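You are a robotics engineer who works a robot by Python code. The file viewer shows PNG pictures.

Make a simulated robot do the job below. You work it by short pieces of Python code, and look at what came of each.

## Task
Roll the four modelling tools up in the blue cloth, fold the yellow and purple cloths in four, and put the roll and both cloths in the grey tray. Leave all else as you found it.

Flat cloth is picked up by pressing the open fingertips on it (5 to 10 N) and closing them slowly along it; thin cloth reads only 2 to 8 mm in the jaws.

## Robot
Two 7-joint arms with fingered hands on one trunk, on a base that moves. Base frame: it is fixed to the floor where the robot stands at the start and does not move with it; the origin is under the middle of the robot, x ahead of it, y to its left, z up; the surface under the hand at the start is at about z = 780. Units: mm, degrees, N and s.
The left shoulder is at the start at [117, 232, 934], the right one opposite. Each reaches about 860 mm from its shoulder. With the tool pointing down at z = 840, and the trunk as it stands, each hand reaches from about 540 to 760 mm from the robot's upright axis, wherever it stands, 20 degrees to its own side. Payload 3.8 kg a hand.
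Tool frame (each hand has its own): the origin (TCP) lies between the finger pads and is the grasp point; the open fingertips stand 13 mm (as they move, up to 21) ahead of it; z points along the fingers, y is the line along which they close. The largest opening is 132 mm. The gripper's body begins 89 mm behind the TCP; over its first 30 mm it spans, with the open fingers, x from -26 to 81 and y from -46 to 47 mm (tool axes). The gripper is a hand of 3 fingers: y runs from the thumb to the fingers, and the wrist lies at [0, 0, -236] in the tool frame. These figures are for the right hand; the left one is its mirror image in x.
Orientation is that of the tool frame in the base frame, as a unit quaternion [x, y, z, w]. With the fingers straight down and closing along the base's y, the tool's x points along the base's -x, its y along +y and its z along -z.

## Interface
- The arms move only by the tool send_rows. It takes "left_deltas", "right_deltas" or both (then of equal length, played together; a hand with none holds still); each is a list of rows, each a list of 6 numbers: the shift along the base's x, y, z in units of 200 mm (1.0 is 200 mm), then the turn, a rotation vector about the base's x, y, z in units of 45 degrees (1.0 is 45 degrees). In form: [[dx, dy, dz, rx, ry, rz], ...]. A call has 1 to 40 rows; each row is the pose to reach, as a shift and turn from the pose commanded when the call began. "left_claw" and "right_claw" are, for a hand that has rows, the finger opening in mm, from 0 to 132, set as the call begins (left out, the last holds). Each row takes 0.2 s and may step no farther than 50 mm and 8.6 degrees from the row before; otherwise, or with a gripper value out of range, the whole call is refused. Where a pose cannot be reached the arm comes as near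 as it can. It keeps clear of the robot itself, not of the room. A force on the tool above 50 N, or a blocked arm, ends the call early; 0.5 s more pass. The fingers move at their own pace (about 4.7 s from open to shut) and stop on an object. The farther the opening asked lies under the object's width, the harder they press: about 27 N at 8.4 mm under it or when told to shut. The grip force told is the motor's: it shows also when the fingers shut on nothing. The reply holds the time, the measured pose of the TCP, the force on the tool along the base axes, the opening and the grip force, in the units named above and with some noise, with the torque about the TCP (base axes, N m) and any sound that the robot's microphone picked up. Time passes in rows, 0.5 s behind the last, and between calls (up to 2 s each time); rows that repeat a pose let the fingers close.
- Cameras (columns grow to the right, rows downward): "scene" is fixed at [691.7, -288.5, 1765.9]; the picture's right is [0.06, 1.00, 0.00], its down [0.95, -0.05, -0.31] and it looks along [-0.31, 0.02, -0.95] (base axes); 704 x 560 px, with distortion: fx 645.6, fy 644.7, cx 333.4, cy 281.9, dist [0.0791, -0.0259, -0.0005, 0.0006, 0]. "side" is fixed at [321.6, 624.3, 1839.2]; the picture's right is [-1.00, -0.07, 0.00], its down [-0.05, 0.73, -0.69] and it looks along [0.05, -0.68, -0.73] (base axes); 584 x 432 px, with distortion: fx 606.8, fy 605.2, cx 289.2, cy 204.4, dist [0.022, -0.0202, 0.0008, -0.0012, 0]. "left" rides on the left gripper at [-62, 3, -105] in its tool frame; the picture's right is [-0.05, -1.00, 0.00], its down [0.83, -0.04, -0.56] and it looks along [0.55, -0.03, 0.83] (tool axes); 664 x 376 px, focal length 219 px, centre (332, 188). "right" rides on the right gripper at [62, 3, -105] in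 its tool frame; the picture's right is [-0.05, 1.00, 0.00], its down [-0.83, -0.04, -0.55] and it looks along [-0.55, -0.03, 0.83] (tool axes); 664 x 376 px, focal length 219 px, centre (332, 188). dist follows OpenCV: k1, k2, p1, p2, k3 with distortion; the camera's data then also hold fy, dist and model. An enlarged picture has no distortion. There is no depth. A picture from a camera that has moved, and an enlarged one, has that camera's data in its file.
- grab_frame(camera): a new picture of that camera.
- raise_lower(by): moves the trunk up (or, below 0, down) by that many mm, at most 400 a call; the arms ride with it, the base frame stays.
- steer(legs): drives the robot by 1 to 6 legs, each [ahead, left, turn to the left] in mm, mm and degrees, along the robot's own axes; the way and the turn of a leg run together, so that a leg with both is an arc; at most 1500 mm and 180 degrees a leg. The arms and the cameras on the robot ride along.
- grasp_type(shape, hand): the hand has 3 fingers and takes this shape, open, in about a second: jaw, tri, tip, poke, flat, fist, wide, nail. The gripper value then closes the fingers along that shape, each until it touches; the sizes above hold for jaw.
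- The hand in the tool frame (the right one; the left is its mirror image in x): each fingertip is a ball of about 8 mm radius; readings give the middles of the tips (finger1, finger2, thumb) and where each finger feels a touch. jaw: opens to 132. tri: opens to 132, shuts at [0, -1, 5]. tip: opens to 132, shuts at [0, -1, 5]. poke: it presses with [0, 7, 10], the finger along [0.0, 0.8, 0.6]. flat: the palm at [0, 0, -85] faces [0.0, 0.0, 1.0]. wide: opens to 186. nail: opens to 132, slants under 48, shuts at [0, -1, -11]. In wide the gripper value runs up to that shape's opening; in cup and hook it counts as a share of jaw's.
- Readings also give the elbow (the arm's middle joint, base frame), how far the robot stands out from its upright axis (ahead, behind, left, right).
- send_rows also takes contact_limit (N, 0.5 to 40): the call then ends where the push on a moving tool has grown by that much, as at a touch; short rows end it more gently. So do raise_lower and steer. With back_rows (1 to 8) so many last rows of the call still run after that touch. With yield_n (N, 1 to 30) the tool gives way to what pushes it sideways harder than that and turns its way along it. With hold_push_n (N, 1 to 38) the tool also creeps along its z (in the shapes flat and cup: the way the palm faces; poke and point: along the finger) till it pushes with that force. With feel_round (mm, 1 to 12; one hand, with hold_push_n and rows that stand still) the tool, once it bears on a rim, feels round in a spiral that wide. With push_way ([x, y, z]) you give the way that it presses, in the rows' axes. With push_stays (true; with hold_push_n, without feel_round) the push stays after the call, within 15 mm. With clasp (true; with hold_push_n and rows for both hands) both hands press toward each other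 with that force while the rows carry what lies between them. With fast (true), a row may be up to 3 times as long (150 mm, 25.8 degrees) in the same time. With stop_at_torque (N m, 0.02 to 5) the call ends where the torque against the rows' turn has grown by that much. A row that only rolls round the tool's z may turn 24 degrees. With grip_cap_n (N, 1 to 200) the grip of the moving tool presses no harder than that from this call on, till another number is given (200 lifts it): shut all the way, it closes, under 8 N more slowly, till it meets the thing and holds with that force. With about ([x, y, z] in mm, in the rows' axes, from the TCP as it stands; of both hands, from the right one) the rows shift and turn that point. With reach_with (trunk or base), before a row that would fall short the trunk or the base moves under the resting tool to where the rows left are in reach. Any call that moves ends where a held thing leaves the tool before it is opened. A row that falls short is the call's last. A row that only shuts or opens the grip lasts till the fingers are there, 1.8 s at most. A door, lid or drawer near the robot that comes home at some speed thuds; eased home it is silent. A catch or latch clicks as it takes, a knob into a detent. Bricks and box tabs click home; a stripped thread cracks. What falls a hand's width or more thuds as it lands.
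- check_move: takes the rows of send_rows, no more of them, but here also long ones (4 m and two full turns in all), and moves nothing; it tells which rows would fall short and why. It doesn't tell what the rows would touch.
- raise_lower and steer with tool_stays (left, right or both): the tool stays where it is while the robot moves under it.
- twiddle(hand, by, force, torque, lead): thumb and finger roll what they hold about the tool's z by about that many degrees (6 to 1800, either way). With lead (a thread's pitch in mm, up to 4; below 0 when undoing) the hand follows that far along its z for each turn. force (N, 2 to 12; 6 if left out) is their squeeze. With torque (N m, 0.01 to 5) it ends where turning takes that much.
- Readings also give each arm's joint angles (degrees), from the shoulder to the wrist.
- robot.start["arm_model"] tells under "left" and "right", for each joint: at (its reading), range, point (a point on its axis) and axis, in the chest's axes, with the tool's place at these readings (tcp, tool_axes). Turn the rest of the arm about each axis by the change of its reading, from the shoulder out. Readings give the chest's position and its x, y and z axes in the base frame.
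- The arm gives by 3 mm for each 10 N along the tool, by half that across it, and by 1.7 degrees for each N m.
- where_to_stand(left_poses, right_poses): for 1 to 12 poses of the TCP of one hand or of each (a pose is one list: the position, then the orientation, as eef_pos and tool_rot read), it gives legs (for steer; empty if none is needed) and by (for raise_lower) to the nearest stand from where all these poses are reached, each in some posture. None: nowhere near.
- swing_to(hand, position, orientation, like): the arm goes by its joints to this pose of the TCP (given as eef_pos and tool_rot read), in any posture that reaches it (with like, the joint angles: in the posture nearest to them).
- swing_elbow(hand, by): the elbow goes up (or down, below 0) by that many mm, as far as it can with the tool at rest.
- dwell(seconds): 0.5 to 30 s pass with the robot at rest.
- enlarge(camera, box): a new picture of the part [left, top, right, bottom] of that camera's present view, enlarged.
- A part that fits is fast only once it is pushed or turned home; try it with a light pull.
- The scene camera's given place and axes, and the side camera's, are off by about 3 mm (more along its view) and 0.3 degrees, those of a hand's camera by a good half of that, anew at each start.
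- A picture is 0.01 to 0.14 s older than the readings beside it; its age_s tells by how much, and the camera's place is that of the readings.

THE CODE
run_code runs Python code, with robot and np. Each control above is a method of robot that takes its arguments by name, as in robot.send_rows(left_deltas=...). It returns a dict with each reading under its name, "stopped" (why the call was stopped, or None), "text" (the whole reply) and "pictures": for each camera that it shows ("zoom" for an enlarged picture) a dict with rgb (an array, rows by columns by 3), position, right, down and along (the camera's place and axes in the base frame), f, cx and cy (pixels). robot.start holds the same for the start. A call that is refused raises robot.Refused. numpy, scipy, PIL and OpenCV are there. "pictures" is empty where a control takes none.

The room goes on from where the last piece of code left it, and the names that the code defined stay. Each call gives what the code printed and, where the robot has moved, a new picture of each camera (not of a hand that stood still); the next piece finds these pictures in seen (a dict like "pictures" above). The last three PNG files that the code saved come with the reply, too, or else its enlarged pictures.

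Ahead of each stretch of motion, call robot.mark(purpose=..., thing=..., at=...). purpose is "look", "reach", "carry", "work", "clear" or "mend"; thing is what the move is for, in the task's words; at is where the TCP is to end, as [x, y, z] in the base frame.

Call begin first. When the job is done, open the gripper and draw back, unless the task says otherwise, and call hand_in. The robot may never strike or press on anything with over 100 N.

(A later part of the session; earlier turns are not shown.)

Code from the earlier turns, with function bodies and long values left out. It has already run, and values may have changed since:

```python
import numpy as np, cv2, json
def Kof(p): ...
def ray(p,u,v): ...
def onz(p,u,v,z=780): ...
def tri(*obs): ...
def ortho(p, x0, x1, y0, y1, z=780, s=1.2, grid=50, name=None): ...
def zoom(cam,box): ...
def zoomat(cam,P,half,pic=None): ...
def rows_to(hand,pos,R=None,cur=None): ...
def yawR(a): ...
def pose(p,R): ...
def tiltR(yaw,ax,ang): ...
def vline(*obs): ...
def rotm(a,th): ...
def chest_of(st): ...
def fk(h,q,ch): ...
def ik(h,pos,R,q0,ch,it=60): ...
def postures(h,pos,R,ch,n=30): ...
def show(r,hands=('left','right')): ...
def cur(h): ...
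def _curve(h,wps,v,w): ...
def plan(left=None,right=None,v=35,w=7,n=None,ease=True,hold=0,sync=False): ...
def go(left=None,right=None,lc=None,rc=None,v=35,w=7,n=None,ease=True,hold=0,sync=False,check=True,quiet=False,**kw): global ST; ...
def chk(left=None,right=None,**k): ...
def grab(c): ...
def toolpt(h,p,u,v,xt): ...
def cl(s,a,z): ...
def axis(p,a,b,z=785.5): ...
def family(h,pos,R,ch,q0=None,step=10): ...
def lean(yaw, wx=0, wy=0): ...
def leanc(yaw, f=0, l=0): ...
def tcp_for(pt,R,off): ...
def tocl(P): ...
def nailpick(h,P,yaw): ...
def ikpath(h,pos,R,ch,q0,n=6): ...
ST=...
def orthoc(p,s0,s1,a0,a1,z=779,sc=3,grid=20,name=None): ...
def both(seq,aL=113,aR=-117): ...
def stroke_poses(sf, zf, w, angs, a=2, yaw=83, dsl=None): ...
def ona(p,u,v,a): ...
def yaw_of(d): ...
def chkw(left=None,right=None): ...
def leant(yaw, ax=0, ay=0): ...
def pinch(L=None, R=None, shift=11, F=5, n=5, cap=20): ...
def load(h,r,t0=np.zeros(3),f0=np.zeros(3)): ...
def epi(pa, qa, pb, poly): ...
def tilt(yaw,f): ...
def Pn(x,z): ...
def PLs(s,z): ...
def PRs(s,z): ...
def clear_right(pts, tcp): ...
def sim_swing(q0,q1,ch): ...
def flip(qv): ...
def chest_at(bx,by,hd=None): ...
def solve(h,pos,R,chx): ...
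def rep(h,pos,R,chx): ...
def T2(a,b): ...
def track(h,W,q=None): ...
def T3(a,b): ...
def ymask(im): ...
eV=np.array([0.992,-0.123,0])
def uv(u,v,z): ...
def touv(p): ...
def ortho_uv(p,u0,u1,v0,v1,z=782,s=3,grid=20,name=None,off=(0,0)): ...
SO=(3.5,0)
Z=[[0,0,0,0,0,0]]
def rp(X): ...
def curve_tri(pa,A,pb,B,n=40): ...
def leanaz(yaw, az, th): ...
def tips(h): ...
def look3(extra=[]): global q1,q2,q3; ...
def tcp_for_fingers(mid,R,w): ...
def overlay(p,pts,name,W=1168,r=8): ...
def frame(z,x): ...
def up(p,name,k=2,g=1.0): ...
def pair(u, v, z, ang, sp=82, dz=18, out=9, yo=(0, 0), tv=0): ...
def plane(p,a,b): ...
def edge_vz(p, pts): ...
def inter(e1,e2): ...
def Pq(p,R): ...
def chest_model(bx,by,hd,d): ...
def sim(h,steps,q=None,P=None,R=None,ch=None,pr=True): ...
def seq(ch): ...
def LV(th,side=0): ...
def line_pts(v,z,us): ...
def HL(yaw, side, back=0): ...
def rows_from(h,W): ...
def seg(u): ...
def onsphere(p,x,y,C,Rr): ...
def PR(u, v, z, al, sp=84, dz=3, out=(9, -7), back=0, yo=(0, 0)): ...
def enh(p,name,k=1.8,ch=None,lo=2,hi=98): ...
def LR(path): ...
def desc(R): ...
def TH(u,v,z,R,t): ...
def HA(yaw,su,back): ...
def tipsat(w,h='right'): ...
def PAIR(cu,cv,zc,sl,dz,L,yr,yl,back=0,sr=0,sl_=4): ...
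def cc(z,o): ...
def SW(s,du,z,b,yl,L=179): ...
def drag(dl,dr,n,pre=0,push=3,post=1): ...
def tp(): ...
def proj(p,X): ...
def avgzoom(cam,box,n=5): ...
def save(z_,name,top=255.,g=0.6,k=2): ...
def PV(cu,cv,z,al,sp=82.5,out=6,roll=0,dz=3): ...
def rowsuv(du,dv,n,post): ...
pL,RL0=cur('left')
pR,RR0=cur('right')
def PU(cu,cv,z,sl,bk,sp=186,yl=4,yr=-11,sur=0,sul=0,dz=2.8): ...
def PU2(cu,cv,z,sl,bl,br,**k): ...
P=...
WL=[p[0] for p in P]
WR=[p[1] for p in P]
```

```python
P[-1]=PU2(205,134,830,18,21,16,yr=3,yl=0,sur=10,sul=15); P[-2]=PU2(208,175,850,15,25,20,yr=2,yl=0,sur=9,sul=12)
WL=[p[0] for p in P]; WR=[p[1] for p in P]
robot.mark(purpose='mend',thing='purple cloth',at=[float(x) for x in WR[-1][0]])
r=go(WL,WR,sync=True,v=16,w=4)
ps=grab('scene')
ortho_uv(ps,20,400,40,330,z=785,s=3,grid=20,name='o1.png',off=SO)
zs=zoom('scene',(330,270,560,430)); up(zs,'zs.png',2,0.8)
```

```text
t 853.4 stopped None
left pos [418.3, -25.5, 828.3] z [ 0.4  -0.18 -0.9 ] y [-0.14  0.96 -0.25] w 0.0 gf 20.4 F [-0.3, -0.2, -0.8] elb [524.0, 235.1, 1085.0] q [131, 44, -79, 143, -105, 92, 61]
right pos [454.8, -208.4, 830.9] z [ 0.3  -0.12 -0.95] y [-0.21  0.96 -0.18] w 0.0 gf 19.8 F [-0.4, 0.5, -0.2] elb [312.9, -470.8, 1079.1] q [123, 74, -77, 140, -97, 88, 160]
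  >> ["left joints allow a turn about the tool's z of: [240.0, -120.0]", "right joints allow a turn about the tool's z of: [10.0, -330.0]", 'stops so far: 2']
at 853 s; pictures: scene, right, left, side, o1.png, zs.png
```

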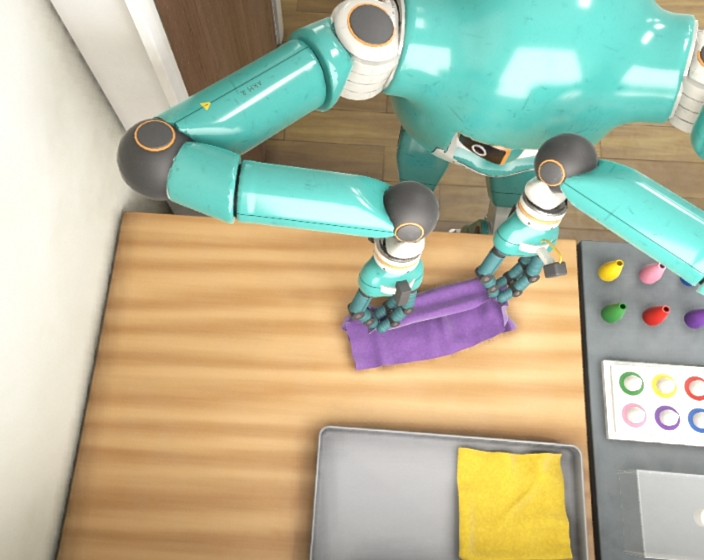

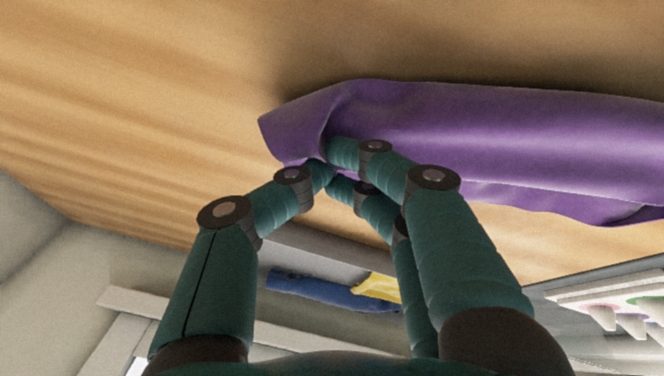

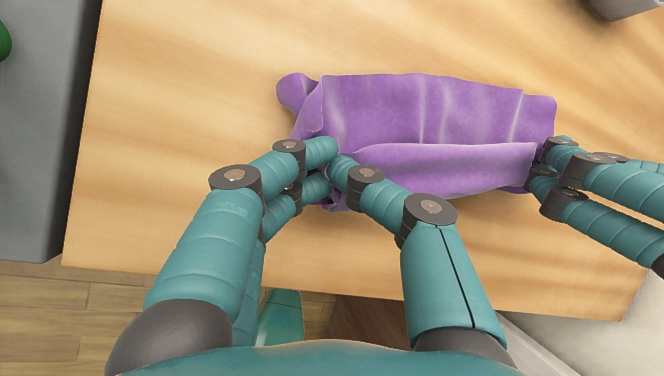

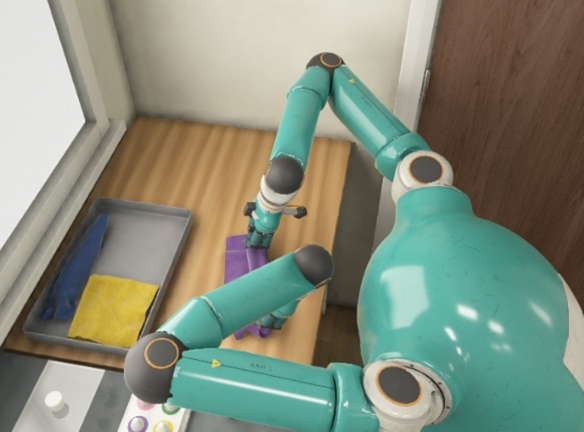

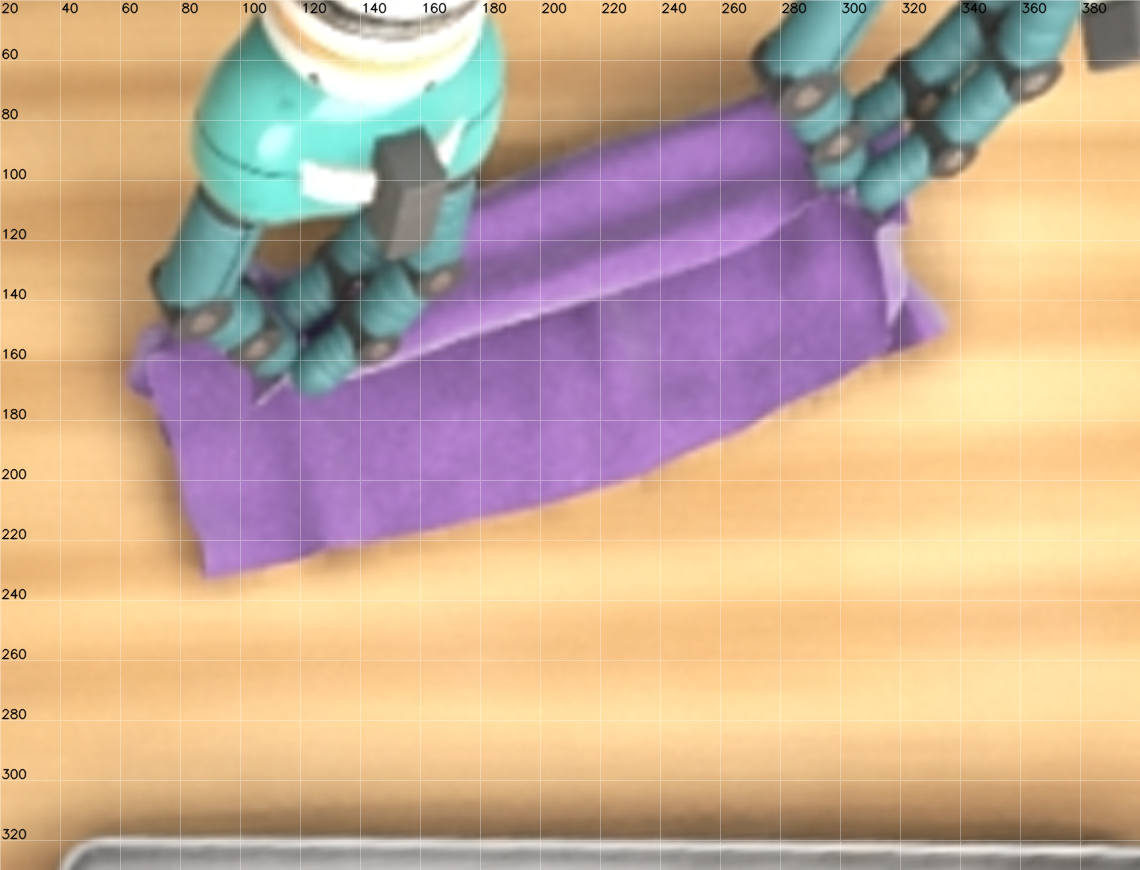

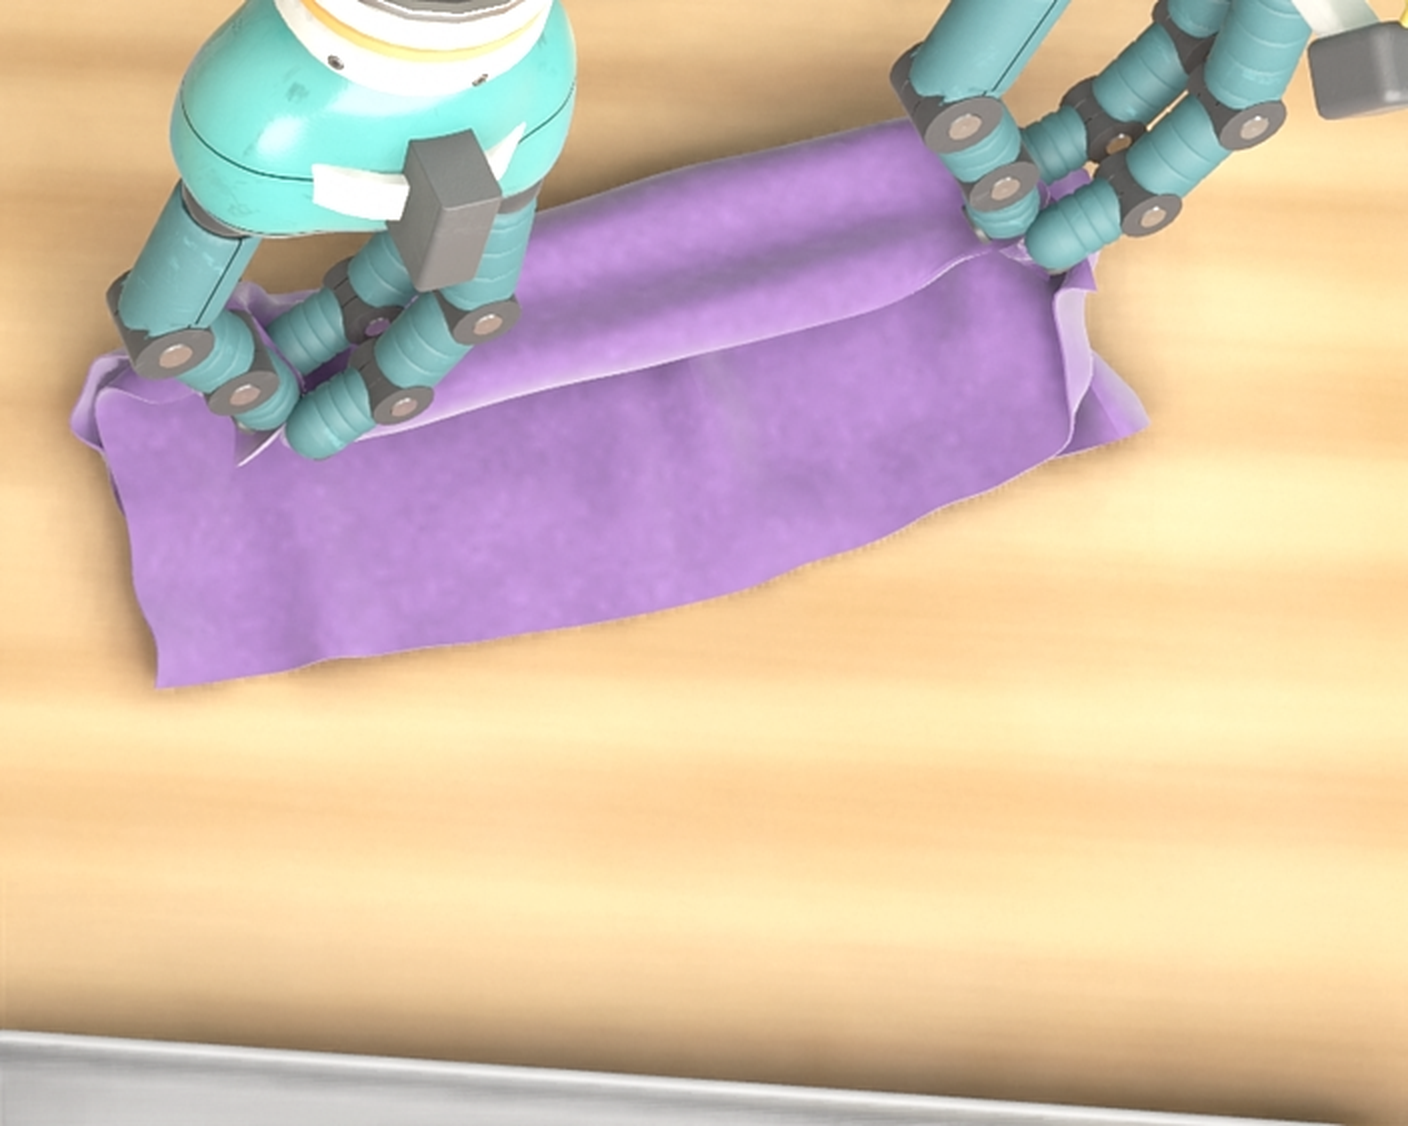

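```python
P=[PU2(199,116,812,18,16,12,yr=8,yl=-5,sur=8,sul=14,sp=182)]
WL=[p[0] for p in P]; WR=[p[1] for p in P]
track('right',WR); track('left',WL)
if chkw(WL,WR):
    r=go(WL,WR,sync=True,v=10,w=4,quiet=True)
    r=robot.send_rows(left_deltas=Z*5,right_deltas=Z*5,left_claw=34,right_claw=34); ST.update(r); show(r); tp()
    ps=grab('scene')
    ortho_uv(ps,20,400,20,280,z=785,s=3,grid=20,name='o1.png',off=SO)
    zs=zoom('scene',(330,250,560,410)); up(zs,'zs.png',2,0.8)
```

```text
r [ 436. -210.  813.] err 0.1 [121, 76, -77, 141, -95, 87, 153] elb [ 308. -476. 1073.] clr 121
l [401. -32. 811.] err 0.1 [128, 43, -79, 142, -104, 88, 56] elb [ 527.  231. 1071.] 
every row is in reach
t 856.3 stopped None
left pos [401.9, -32.1, 810.3] z [ 0.32 -0.18 -0.93] y [-0.07  0.97 -0.22] w 34.2 gf 0.1 F [-0.4, -0.1, -0.6] elb [527.1, 231.1, 1069.0] q [128, 43, -79, 142, -104, 89, 56]
right pos [436.1, -210.5, 813.2] z [ 0.23 -0.1  -0.97] y [-0.31  0.94 -0.17] w 34.2 gf 0.0 F [-0.5, 0.5, -0.2] elb [308.1, -476.2, 1072.0] q [121, 76, -77, 141, -95, 87, 153]
left [[311.0, 96.6, 804.5], [305.0, 74.1, 796.2], [259.3, 95.0, 811.5]]
right [[129.3, 125.0, 801.6], [140.1, 144.8, 806.0], [88.8, 156.9, 813.7]]
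at 856 s; pictures: scene, right, left, side, o1.png, zs.png
```

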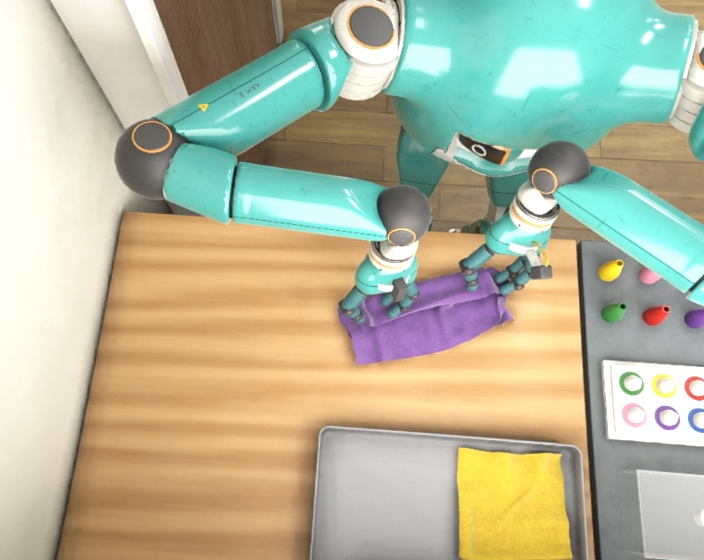

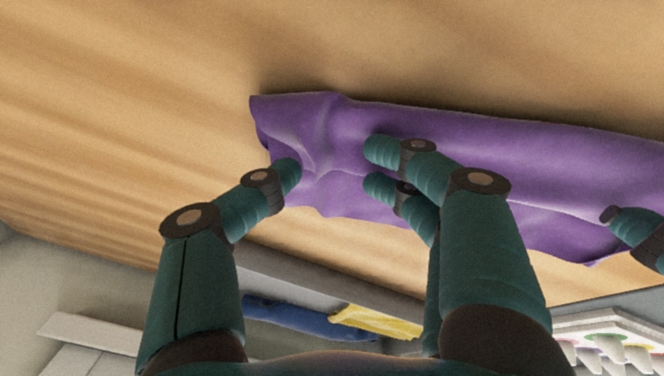

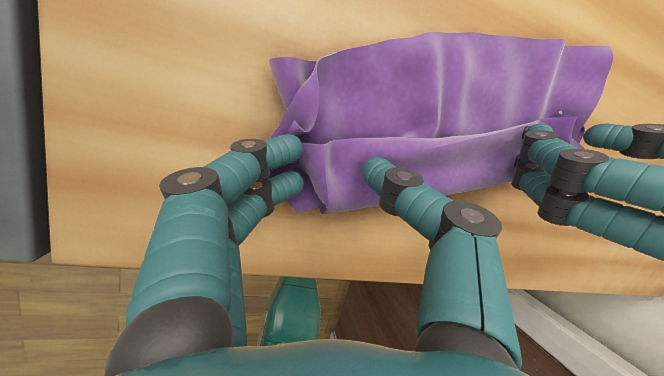

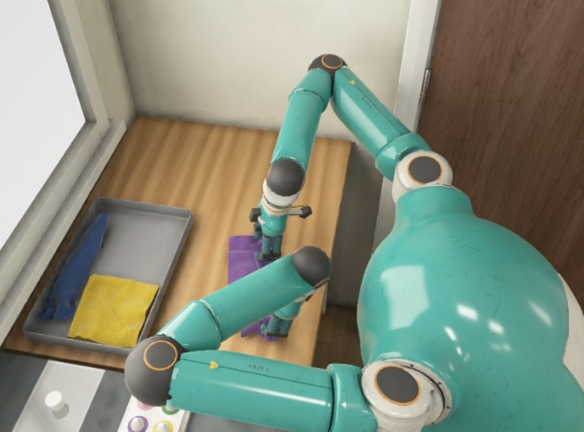

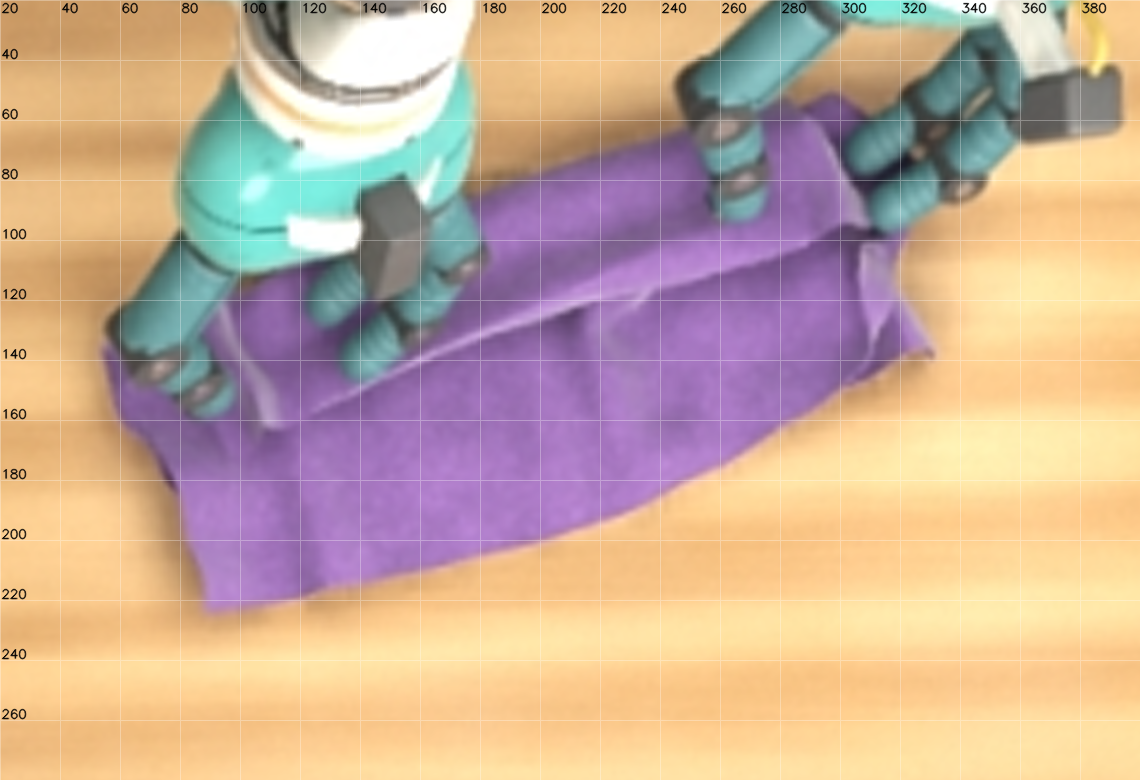

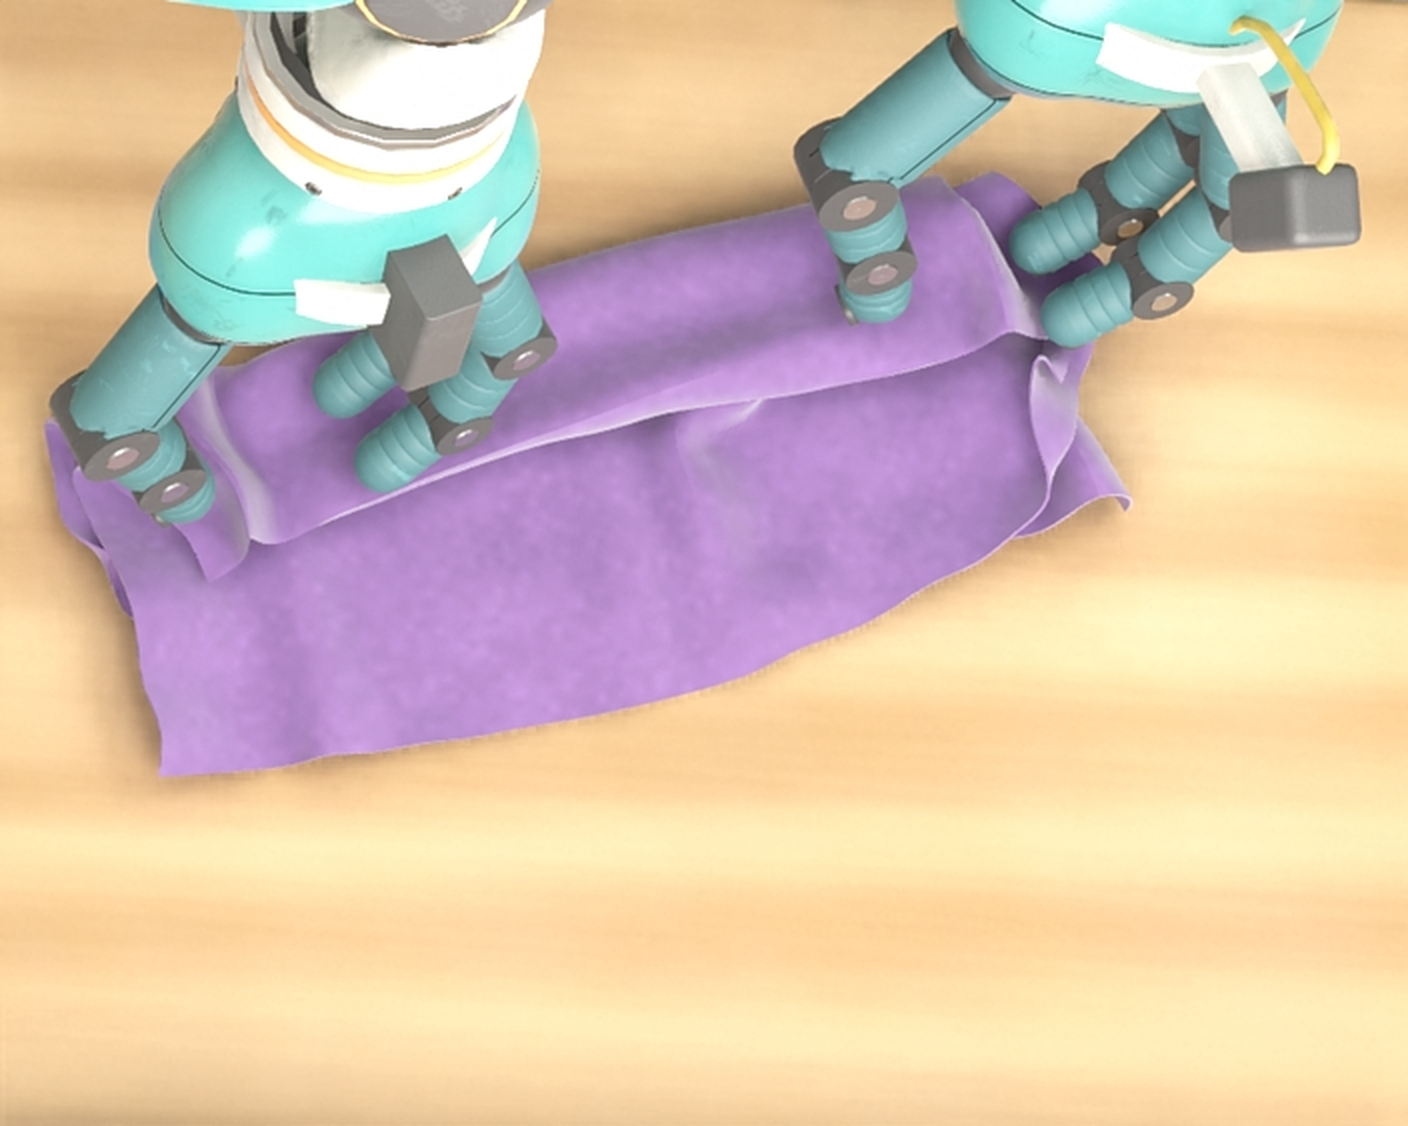

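```python
pL,RL0=cur('left'); pR,RR0=cur('right')
WL=[(pL+[0,0,30],RL0),(uv(290,135,858),HA(8,8,6))]; WR=[(pR+[0,0,30],RR0),(uv(128,185,858),HA(22,0,4))]
robot.mark(purpose='mend',thing='purple cloth',at=[float(x) for x in WR[-1][0]])
r=go(WL,WR,sync=True,v=22,hold=1)
ps=grab('scene'); pl=grab('left'); pr=grab('right')
up(pl,'l.png',2,0.8); up(pr,'r.png',2,0.7)
zd=zoom('side',(200,210,310,350)); up(zd,'zd.png',2,0.8)
```

```text
t 857.8 stopped None
left pos [448.5, -32.8, 858.1] z [ 0.09 -0.16 -0.98] y [-0.13  0.98 -0.17] w 34.2 gf 0.0 F [-0.6, -0.2, -0.6] elb [521.8, 287.9, 1078.2] q [127, 53, -70, 127, -84, 85, 32]
right pos [477.7, -199.9, 858.0] z [ 0.06 -0.   -1.  ] y [-0.38  0.93 -0.03] w 34.2 gf 0.0 F [-0.7, 0.3, -0.4] elb [322.0, -462.1, 1085.1] q [124, 72, -74, 122, -79, 89, 135]
  >> ["left joints allow a turn about the tool's z of: [200.0, -140.0]", "right joints allow a turn about the tool's z of: [40.0, -310.0]", 'stops so far: 2']
at 858 s; pictures: scene, right, left, side, l.png, r.png, zd.png
```

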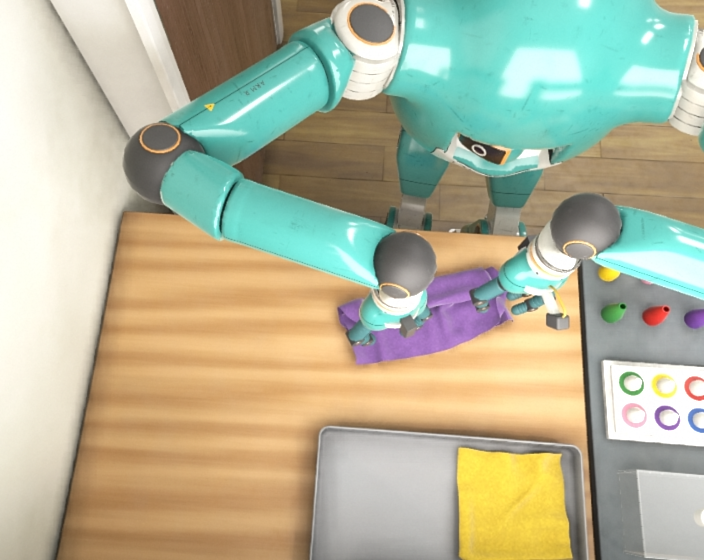

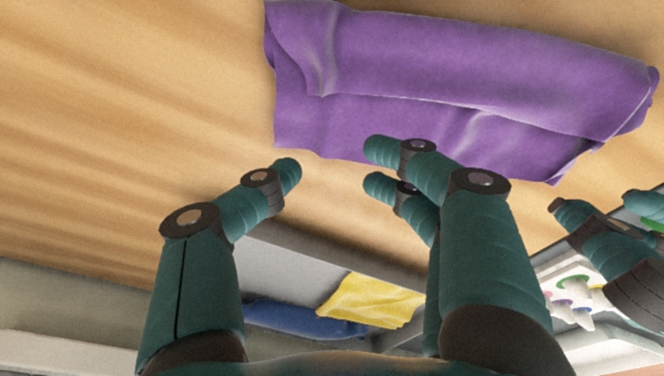

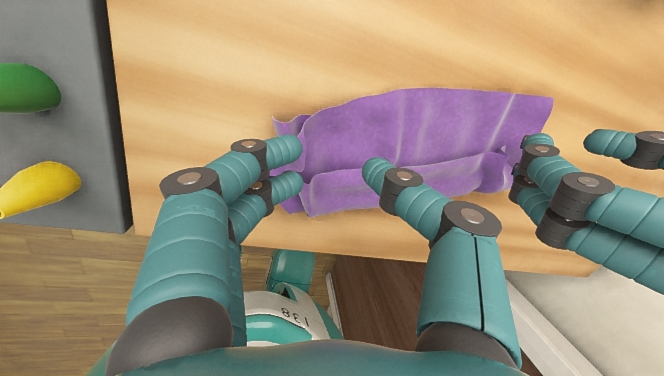

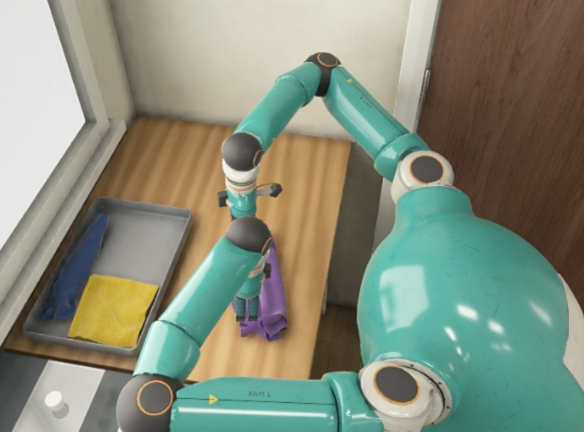

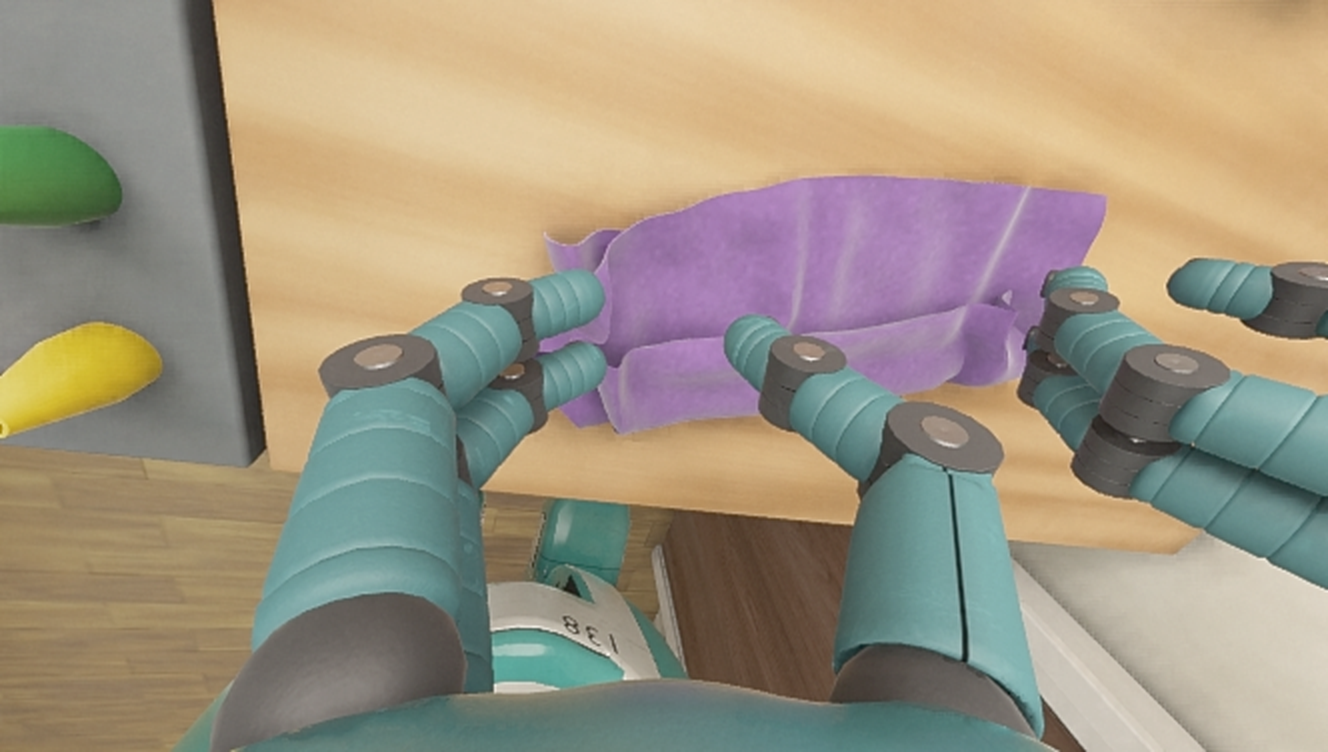

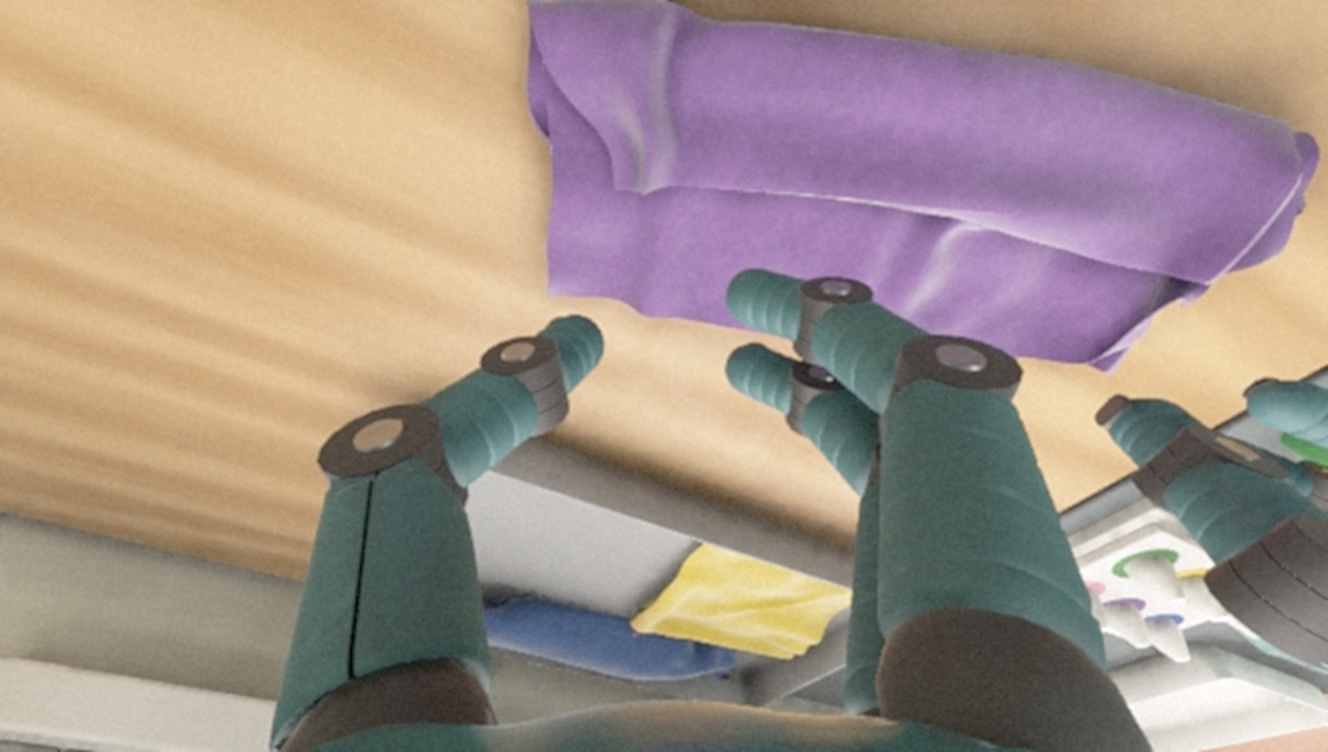

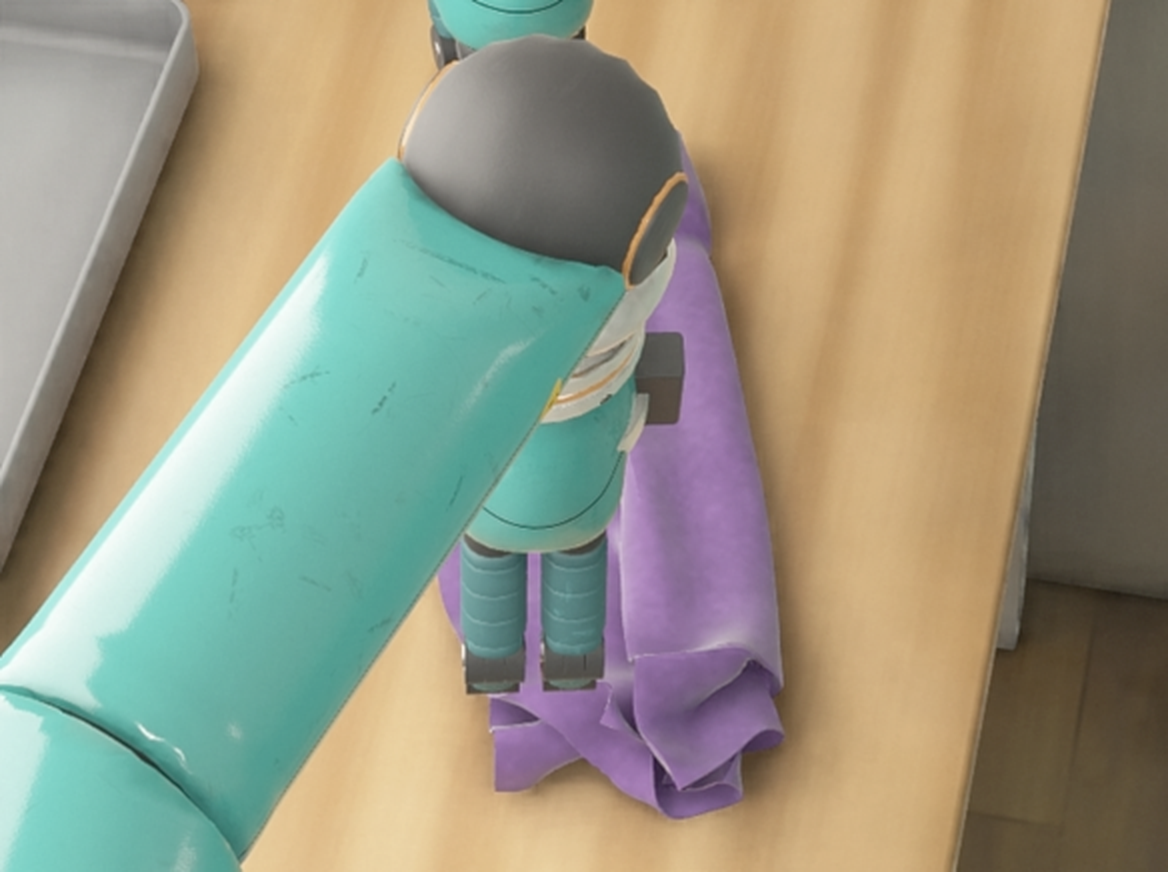

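```python
T34=tipsat(34); sl=17.5; a=np.radians(sl); eS=np.array([np.cos(a),-np.sin(a)]); eN=np.array([np.sin(a),np.cos(a)])
RLh=HA(0,0,0); RRh=HA(13,0,0)
fL=min(T34[:2],key=lambda t:RLh.apply(t)@eV); fR=min(T34[:2],key=lambda t:RRh.apply(t)@eV)
L0=np.array([283.,113]); R0=np.array([149.,156])
def hk(P0,dn,z,R,f): return TH(*(P0-eN*dn),z,R,f)
WL=[hk(L0,-2,815,RLh,fL),hk(L0,0,794,RLh,fL)]; WR=[hk(R0,-2,818,RRh,fR),hk(R0,0,797.5,RRh,fR)]
WL2=[hk(L0,25,794,RLh,fL),hk(L0,55,798,RLh,fL)]; WR2=[hk(R0,25,797.5,RRh,fR),hk(R0,55,801.5,RRh,fR)]
WL3=[hk(L0,95,800,RLh,fL)]; WR3=[hk(R0,95,803,HA(18,0,0),fR)]
track('right',WR+WR2+WR3); track('left',WL+WL2+WL3)
if chkw(WL+WL2+WL3,WR+WR2+WR3):
    robot.mark(purpose='mend',thing='purple cloth',at=[float(x) for x in WR3[-1][0]])
    r=go(WL,WR,sync=True,v=20,quiet=True); tp()
    r=go(WL2,WR2,sync=True,v=9); tp()
    ps=grab('scene'); pl=grab('left'); pr=grab('right')
    up(pl,'l.png',2,0.8); up(pr,'r.png',2,0.7)
    ortho_uv(ps,20,400,-20,260,z=785,s=3,grid=20,name='o1.png',off=SO)
```

```text
r [ 471. -197.  823.] err 0.1 [121, 71, -77, 122, -80, 87, 144] elb [ 329. -460. 1070.] clr 139
r [ 469. -197.  802.] err 0.0 [119, 71, -78, 122, -82, 85, 145] elb [ 330. -461. 1060.] clr 139
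r [ 445. -202.  802.] err 0.0 [119, 73, -78, 128, -82, 85, 147] elb [ 317. -471. 1063.] clr 128
r [ 415. -207.  806.] err 0.1 [119, 77, -77, 134, -81, 84, 150] elb [ 300. -482. 1068.] clr 113
r [ 378. -213.  808.] err 0.1 [119, 81, -76, 142, -80, 84, 148] elb [ 280. -494. 1073.] clr 96
l [440. -62. 820.] err 0.0 [126, 41, -76, 115, -81, 88, 23] elb [ 528.  224. 1060.] 
l [438. -62. 799.] err 0.0 [125, 40, -77, 116, -84, 87, 23] elb [ 530.  222. 1048.] 
l [413. -67. 799.] err 0.1 [125, 38, -77, 118, -84, 87, 28] elb [ 528.  209. 1049.] 
l [384. -72. 803.] err 0.1 [127, 35, -77, 121, -83, 87, 34] elb [ 526.  191. 1053.] 
l [345. -80. 805.] err 0.2 [128, 30, -76, 123, -83, 86, 41] elb [ 519.  163. 1058.] 
every row is in reach
left [[285.0, 136.5, 794.5], [282.3, 111.9, 793.6], [233.1, 130.3, 793.9]]
right [[149.3, 156.7, 796.4], [157.8, 178.1, 796.7], [105.2, 185.8, 798.0]]
t 861.2 stopped None
left pos [384.1, -72.5, 802.8] z [ 0.01 -0.   -1.  ] y [ 0.  1. -0.] w 34.2 gf 0.1 F [-0.3, 0.0, -0.6] elb [526.0, 190.0, 1054.1] q [127, 35, -77, 121, -84, 86, 34]
right pos [414.8, -207.1, 806.7] z [-0.   -0.01 -1.  ] y [-0.23  0.97 -0.01] w 34.2 gf 0.0 F [-0.5, 0.4, -0.5] elb [302.1, -481.1, 1066.8] q [119, 77, -76, 134, -81, 85, 150]
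  >> ["left joints allow a turn about the tool's z of: [200.0, -140.0]", "right joints allow a turn about the tool's z of: [20.0, -320.0]", 'stops so far: 2']
left [[268.6, 85.1, 798.4], [266.0, 60.6, 797.3], [216.8, 78.9, 798.2]]
right [[132.7, 103.3, 801.2], [141.2, 124.7, 801.3], [88.6, 132.5, 802.7]]
at 861 s; pictures: scene, right, left, side, l.png, r.png, o1.png
```

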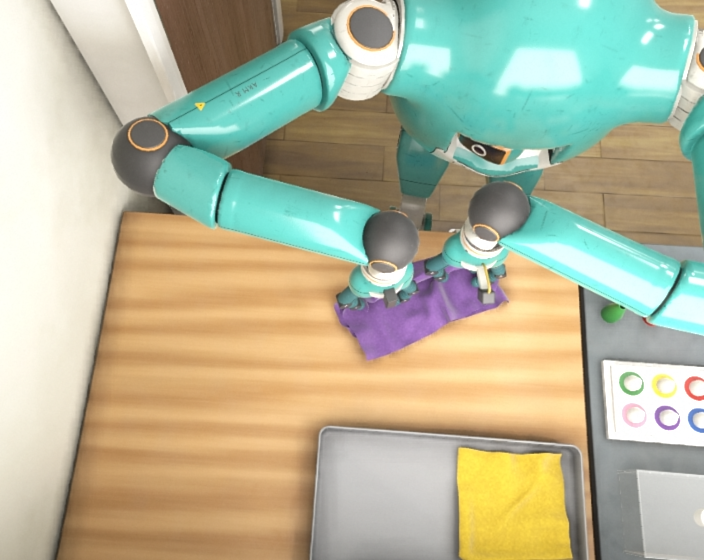

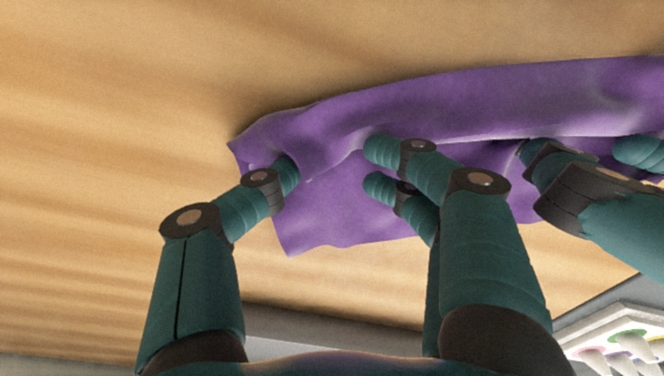

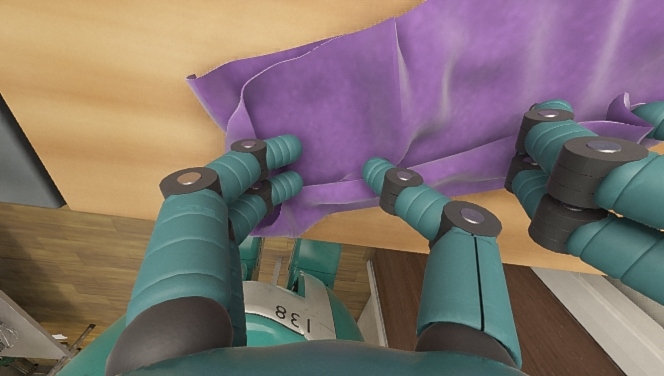

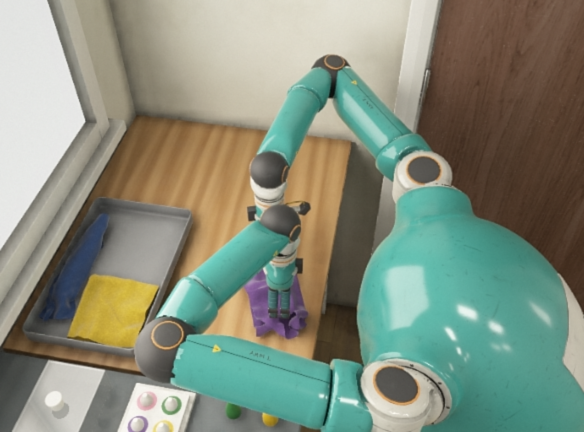

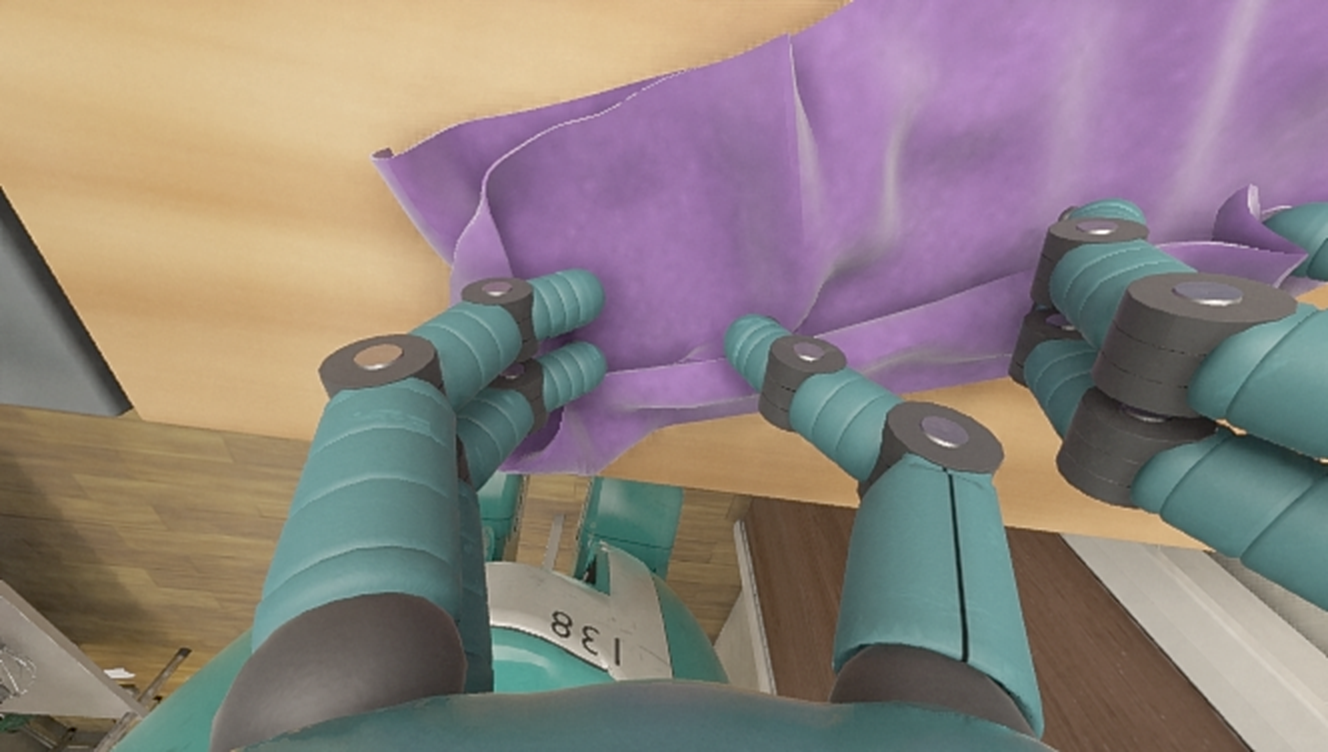

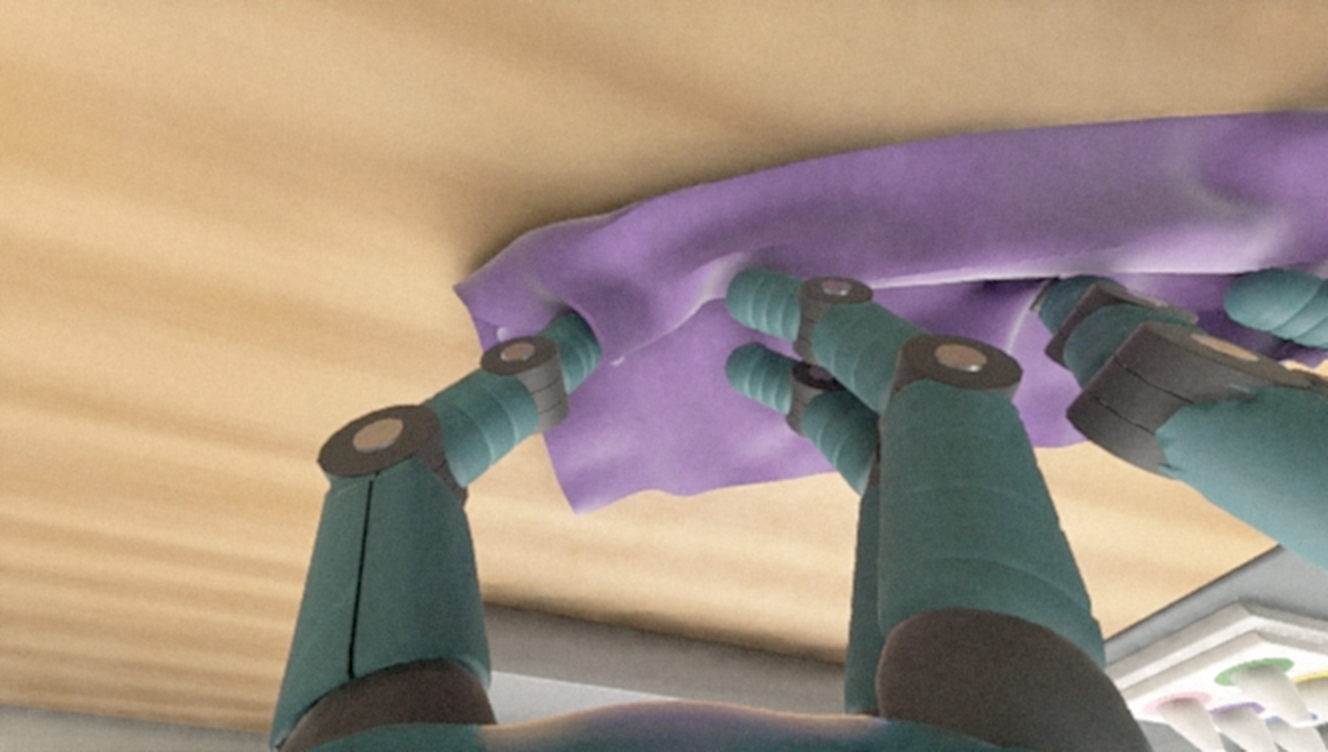

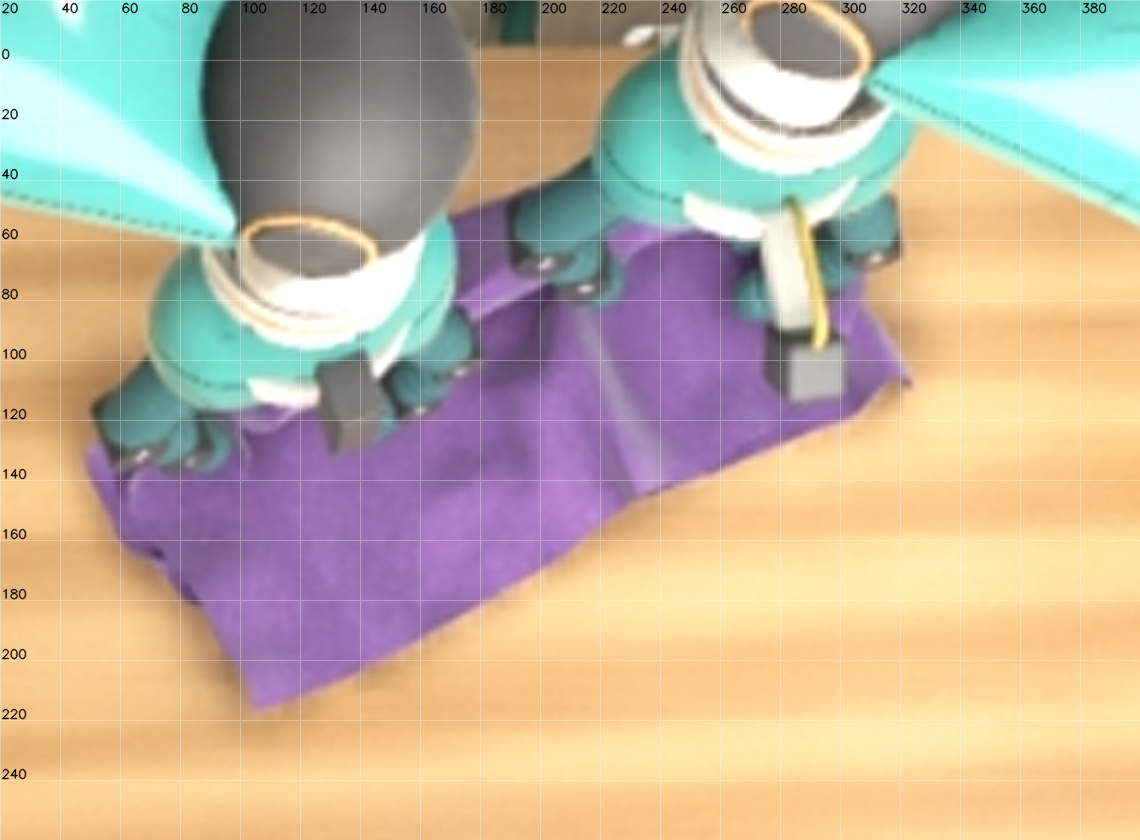

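```python
pL,RL0=cur('left'); pR,RR0=cur('right')
T90=tipsat(90)
RLa=HA(18,12.5,-24); fF=max(T34[:2],key=lambda t:RLa.apply(t)@eV)
print('left tip heights',[round(float(RLa.apply(t)[2]),1) for t in T34])
for su in (8,6,4,2): 
    R_=HA(18,su,-24); print(su,[round(float(R_.apply(t)[2]),1) for t in T34])
pl=grab('left'); pr=grab('right')
ortho_uv(pr,60,300,20,200,z=795,s=4,grid=20,name='o1.png')
ortho_uv(pl,120,360,0,180,z=790,s=4,grid=20,name='o2.png')
```

```text
left tip heights [0.5, -10.4, -3.3]
8 [1.8, -8.4, -5.2]
6 [2.4, -7.4, -6.0]
4 [3.0, -6.5, -6.8]
2 [3.6, -5.6, -7.5]
at 861 s; pictures: o1.png, o2.png
```

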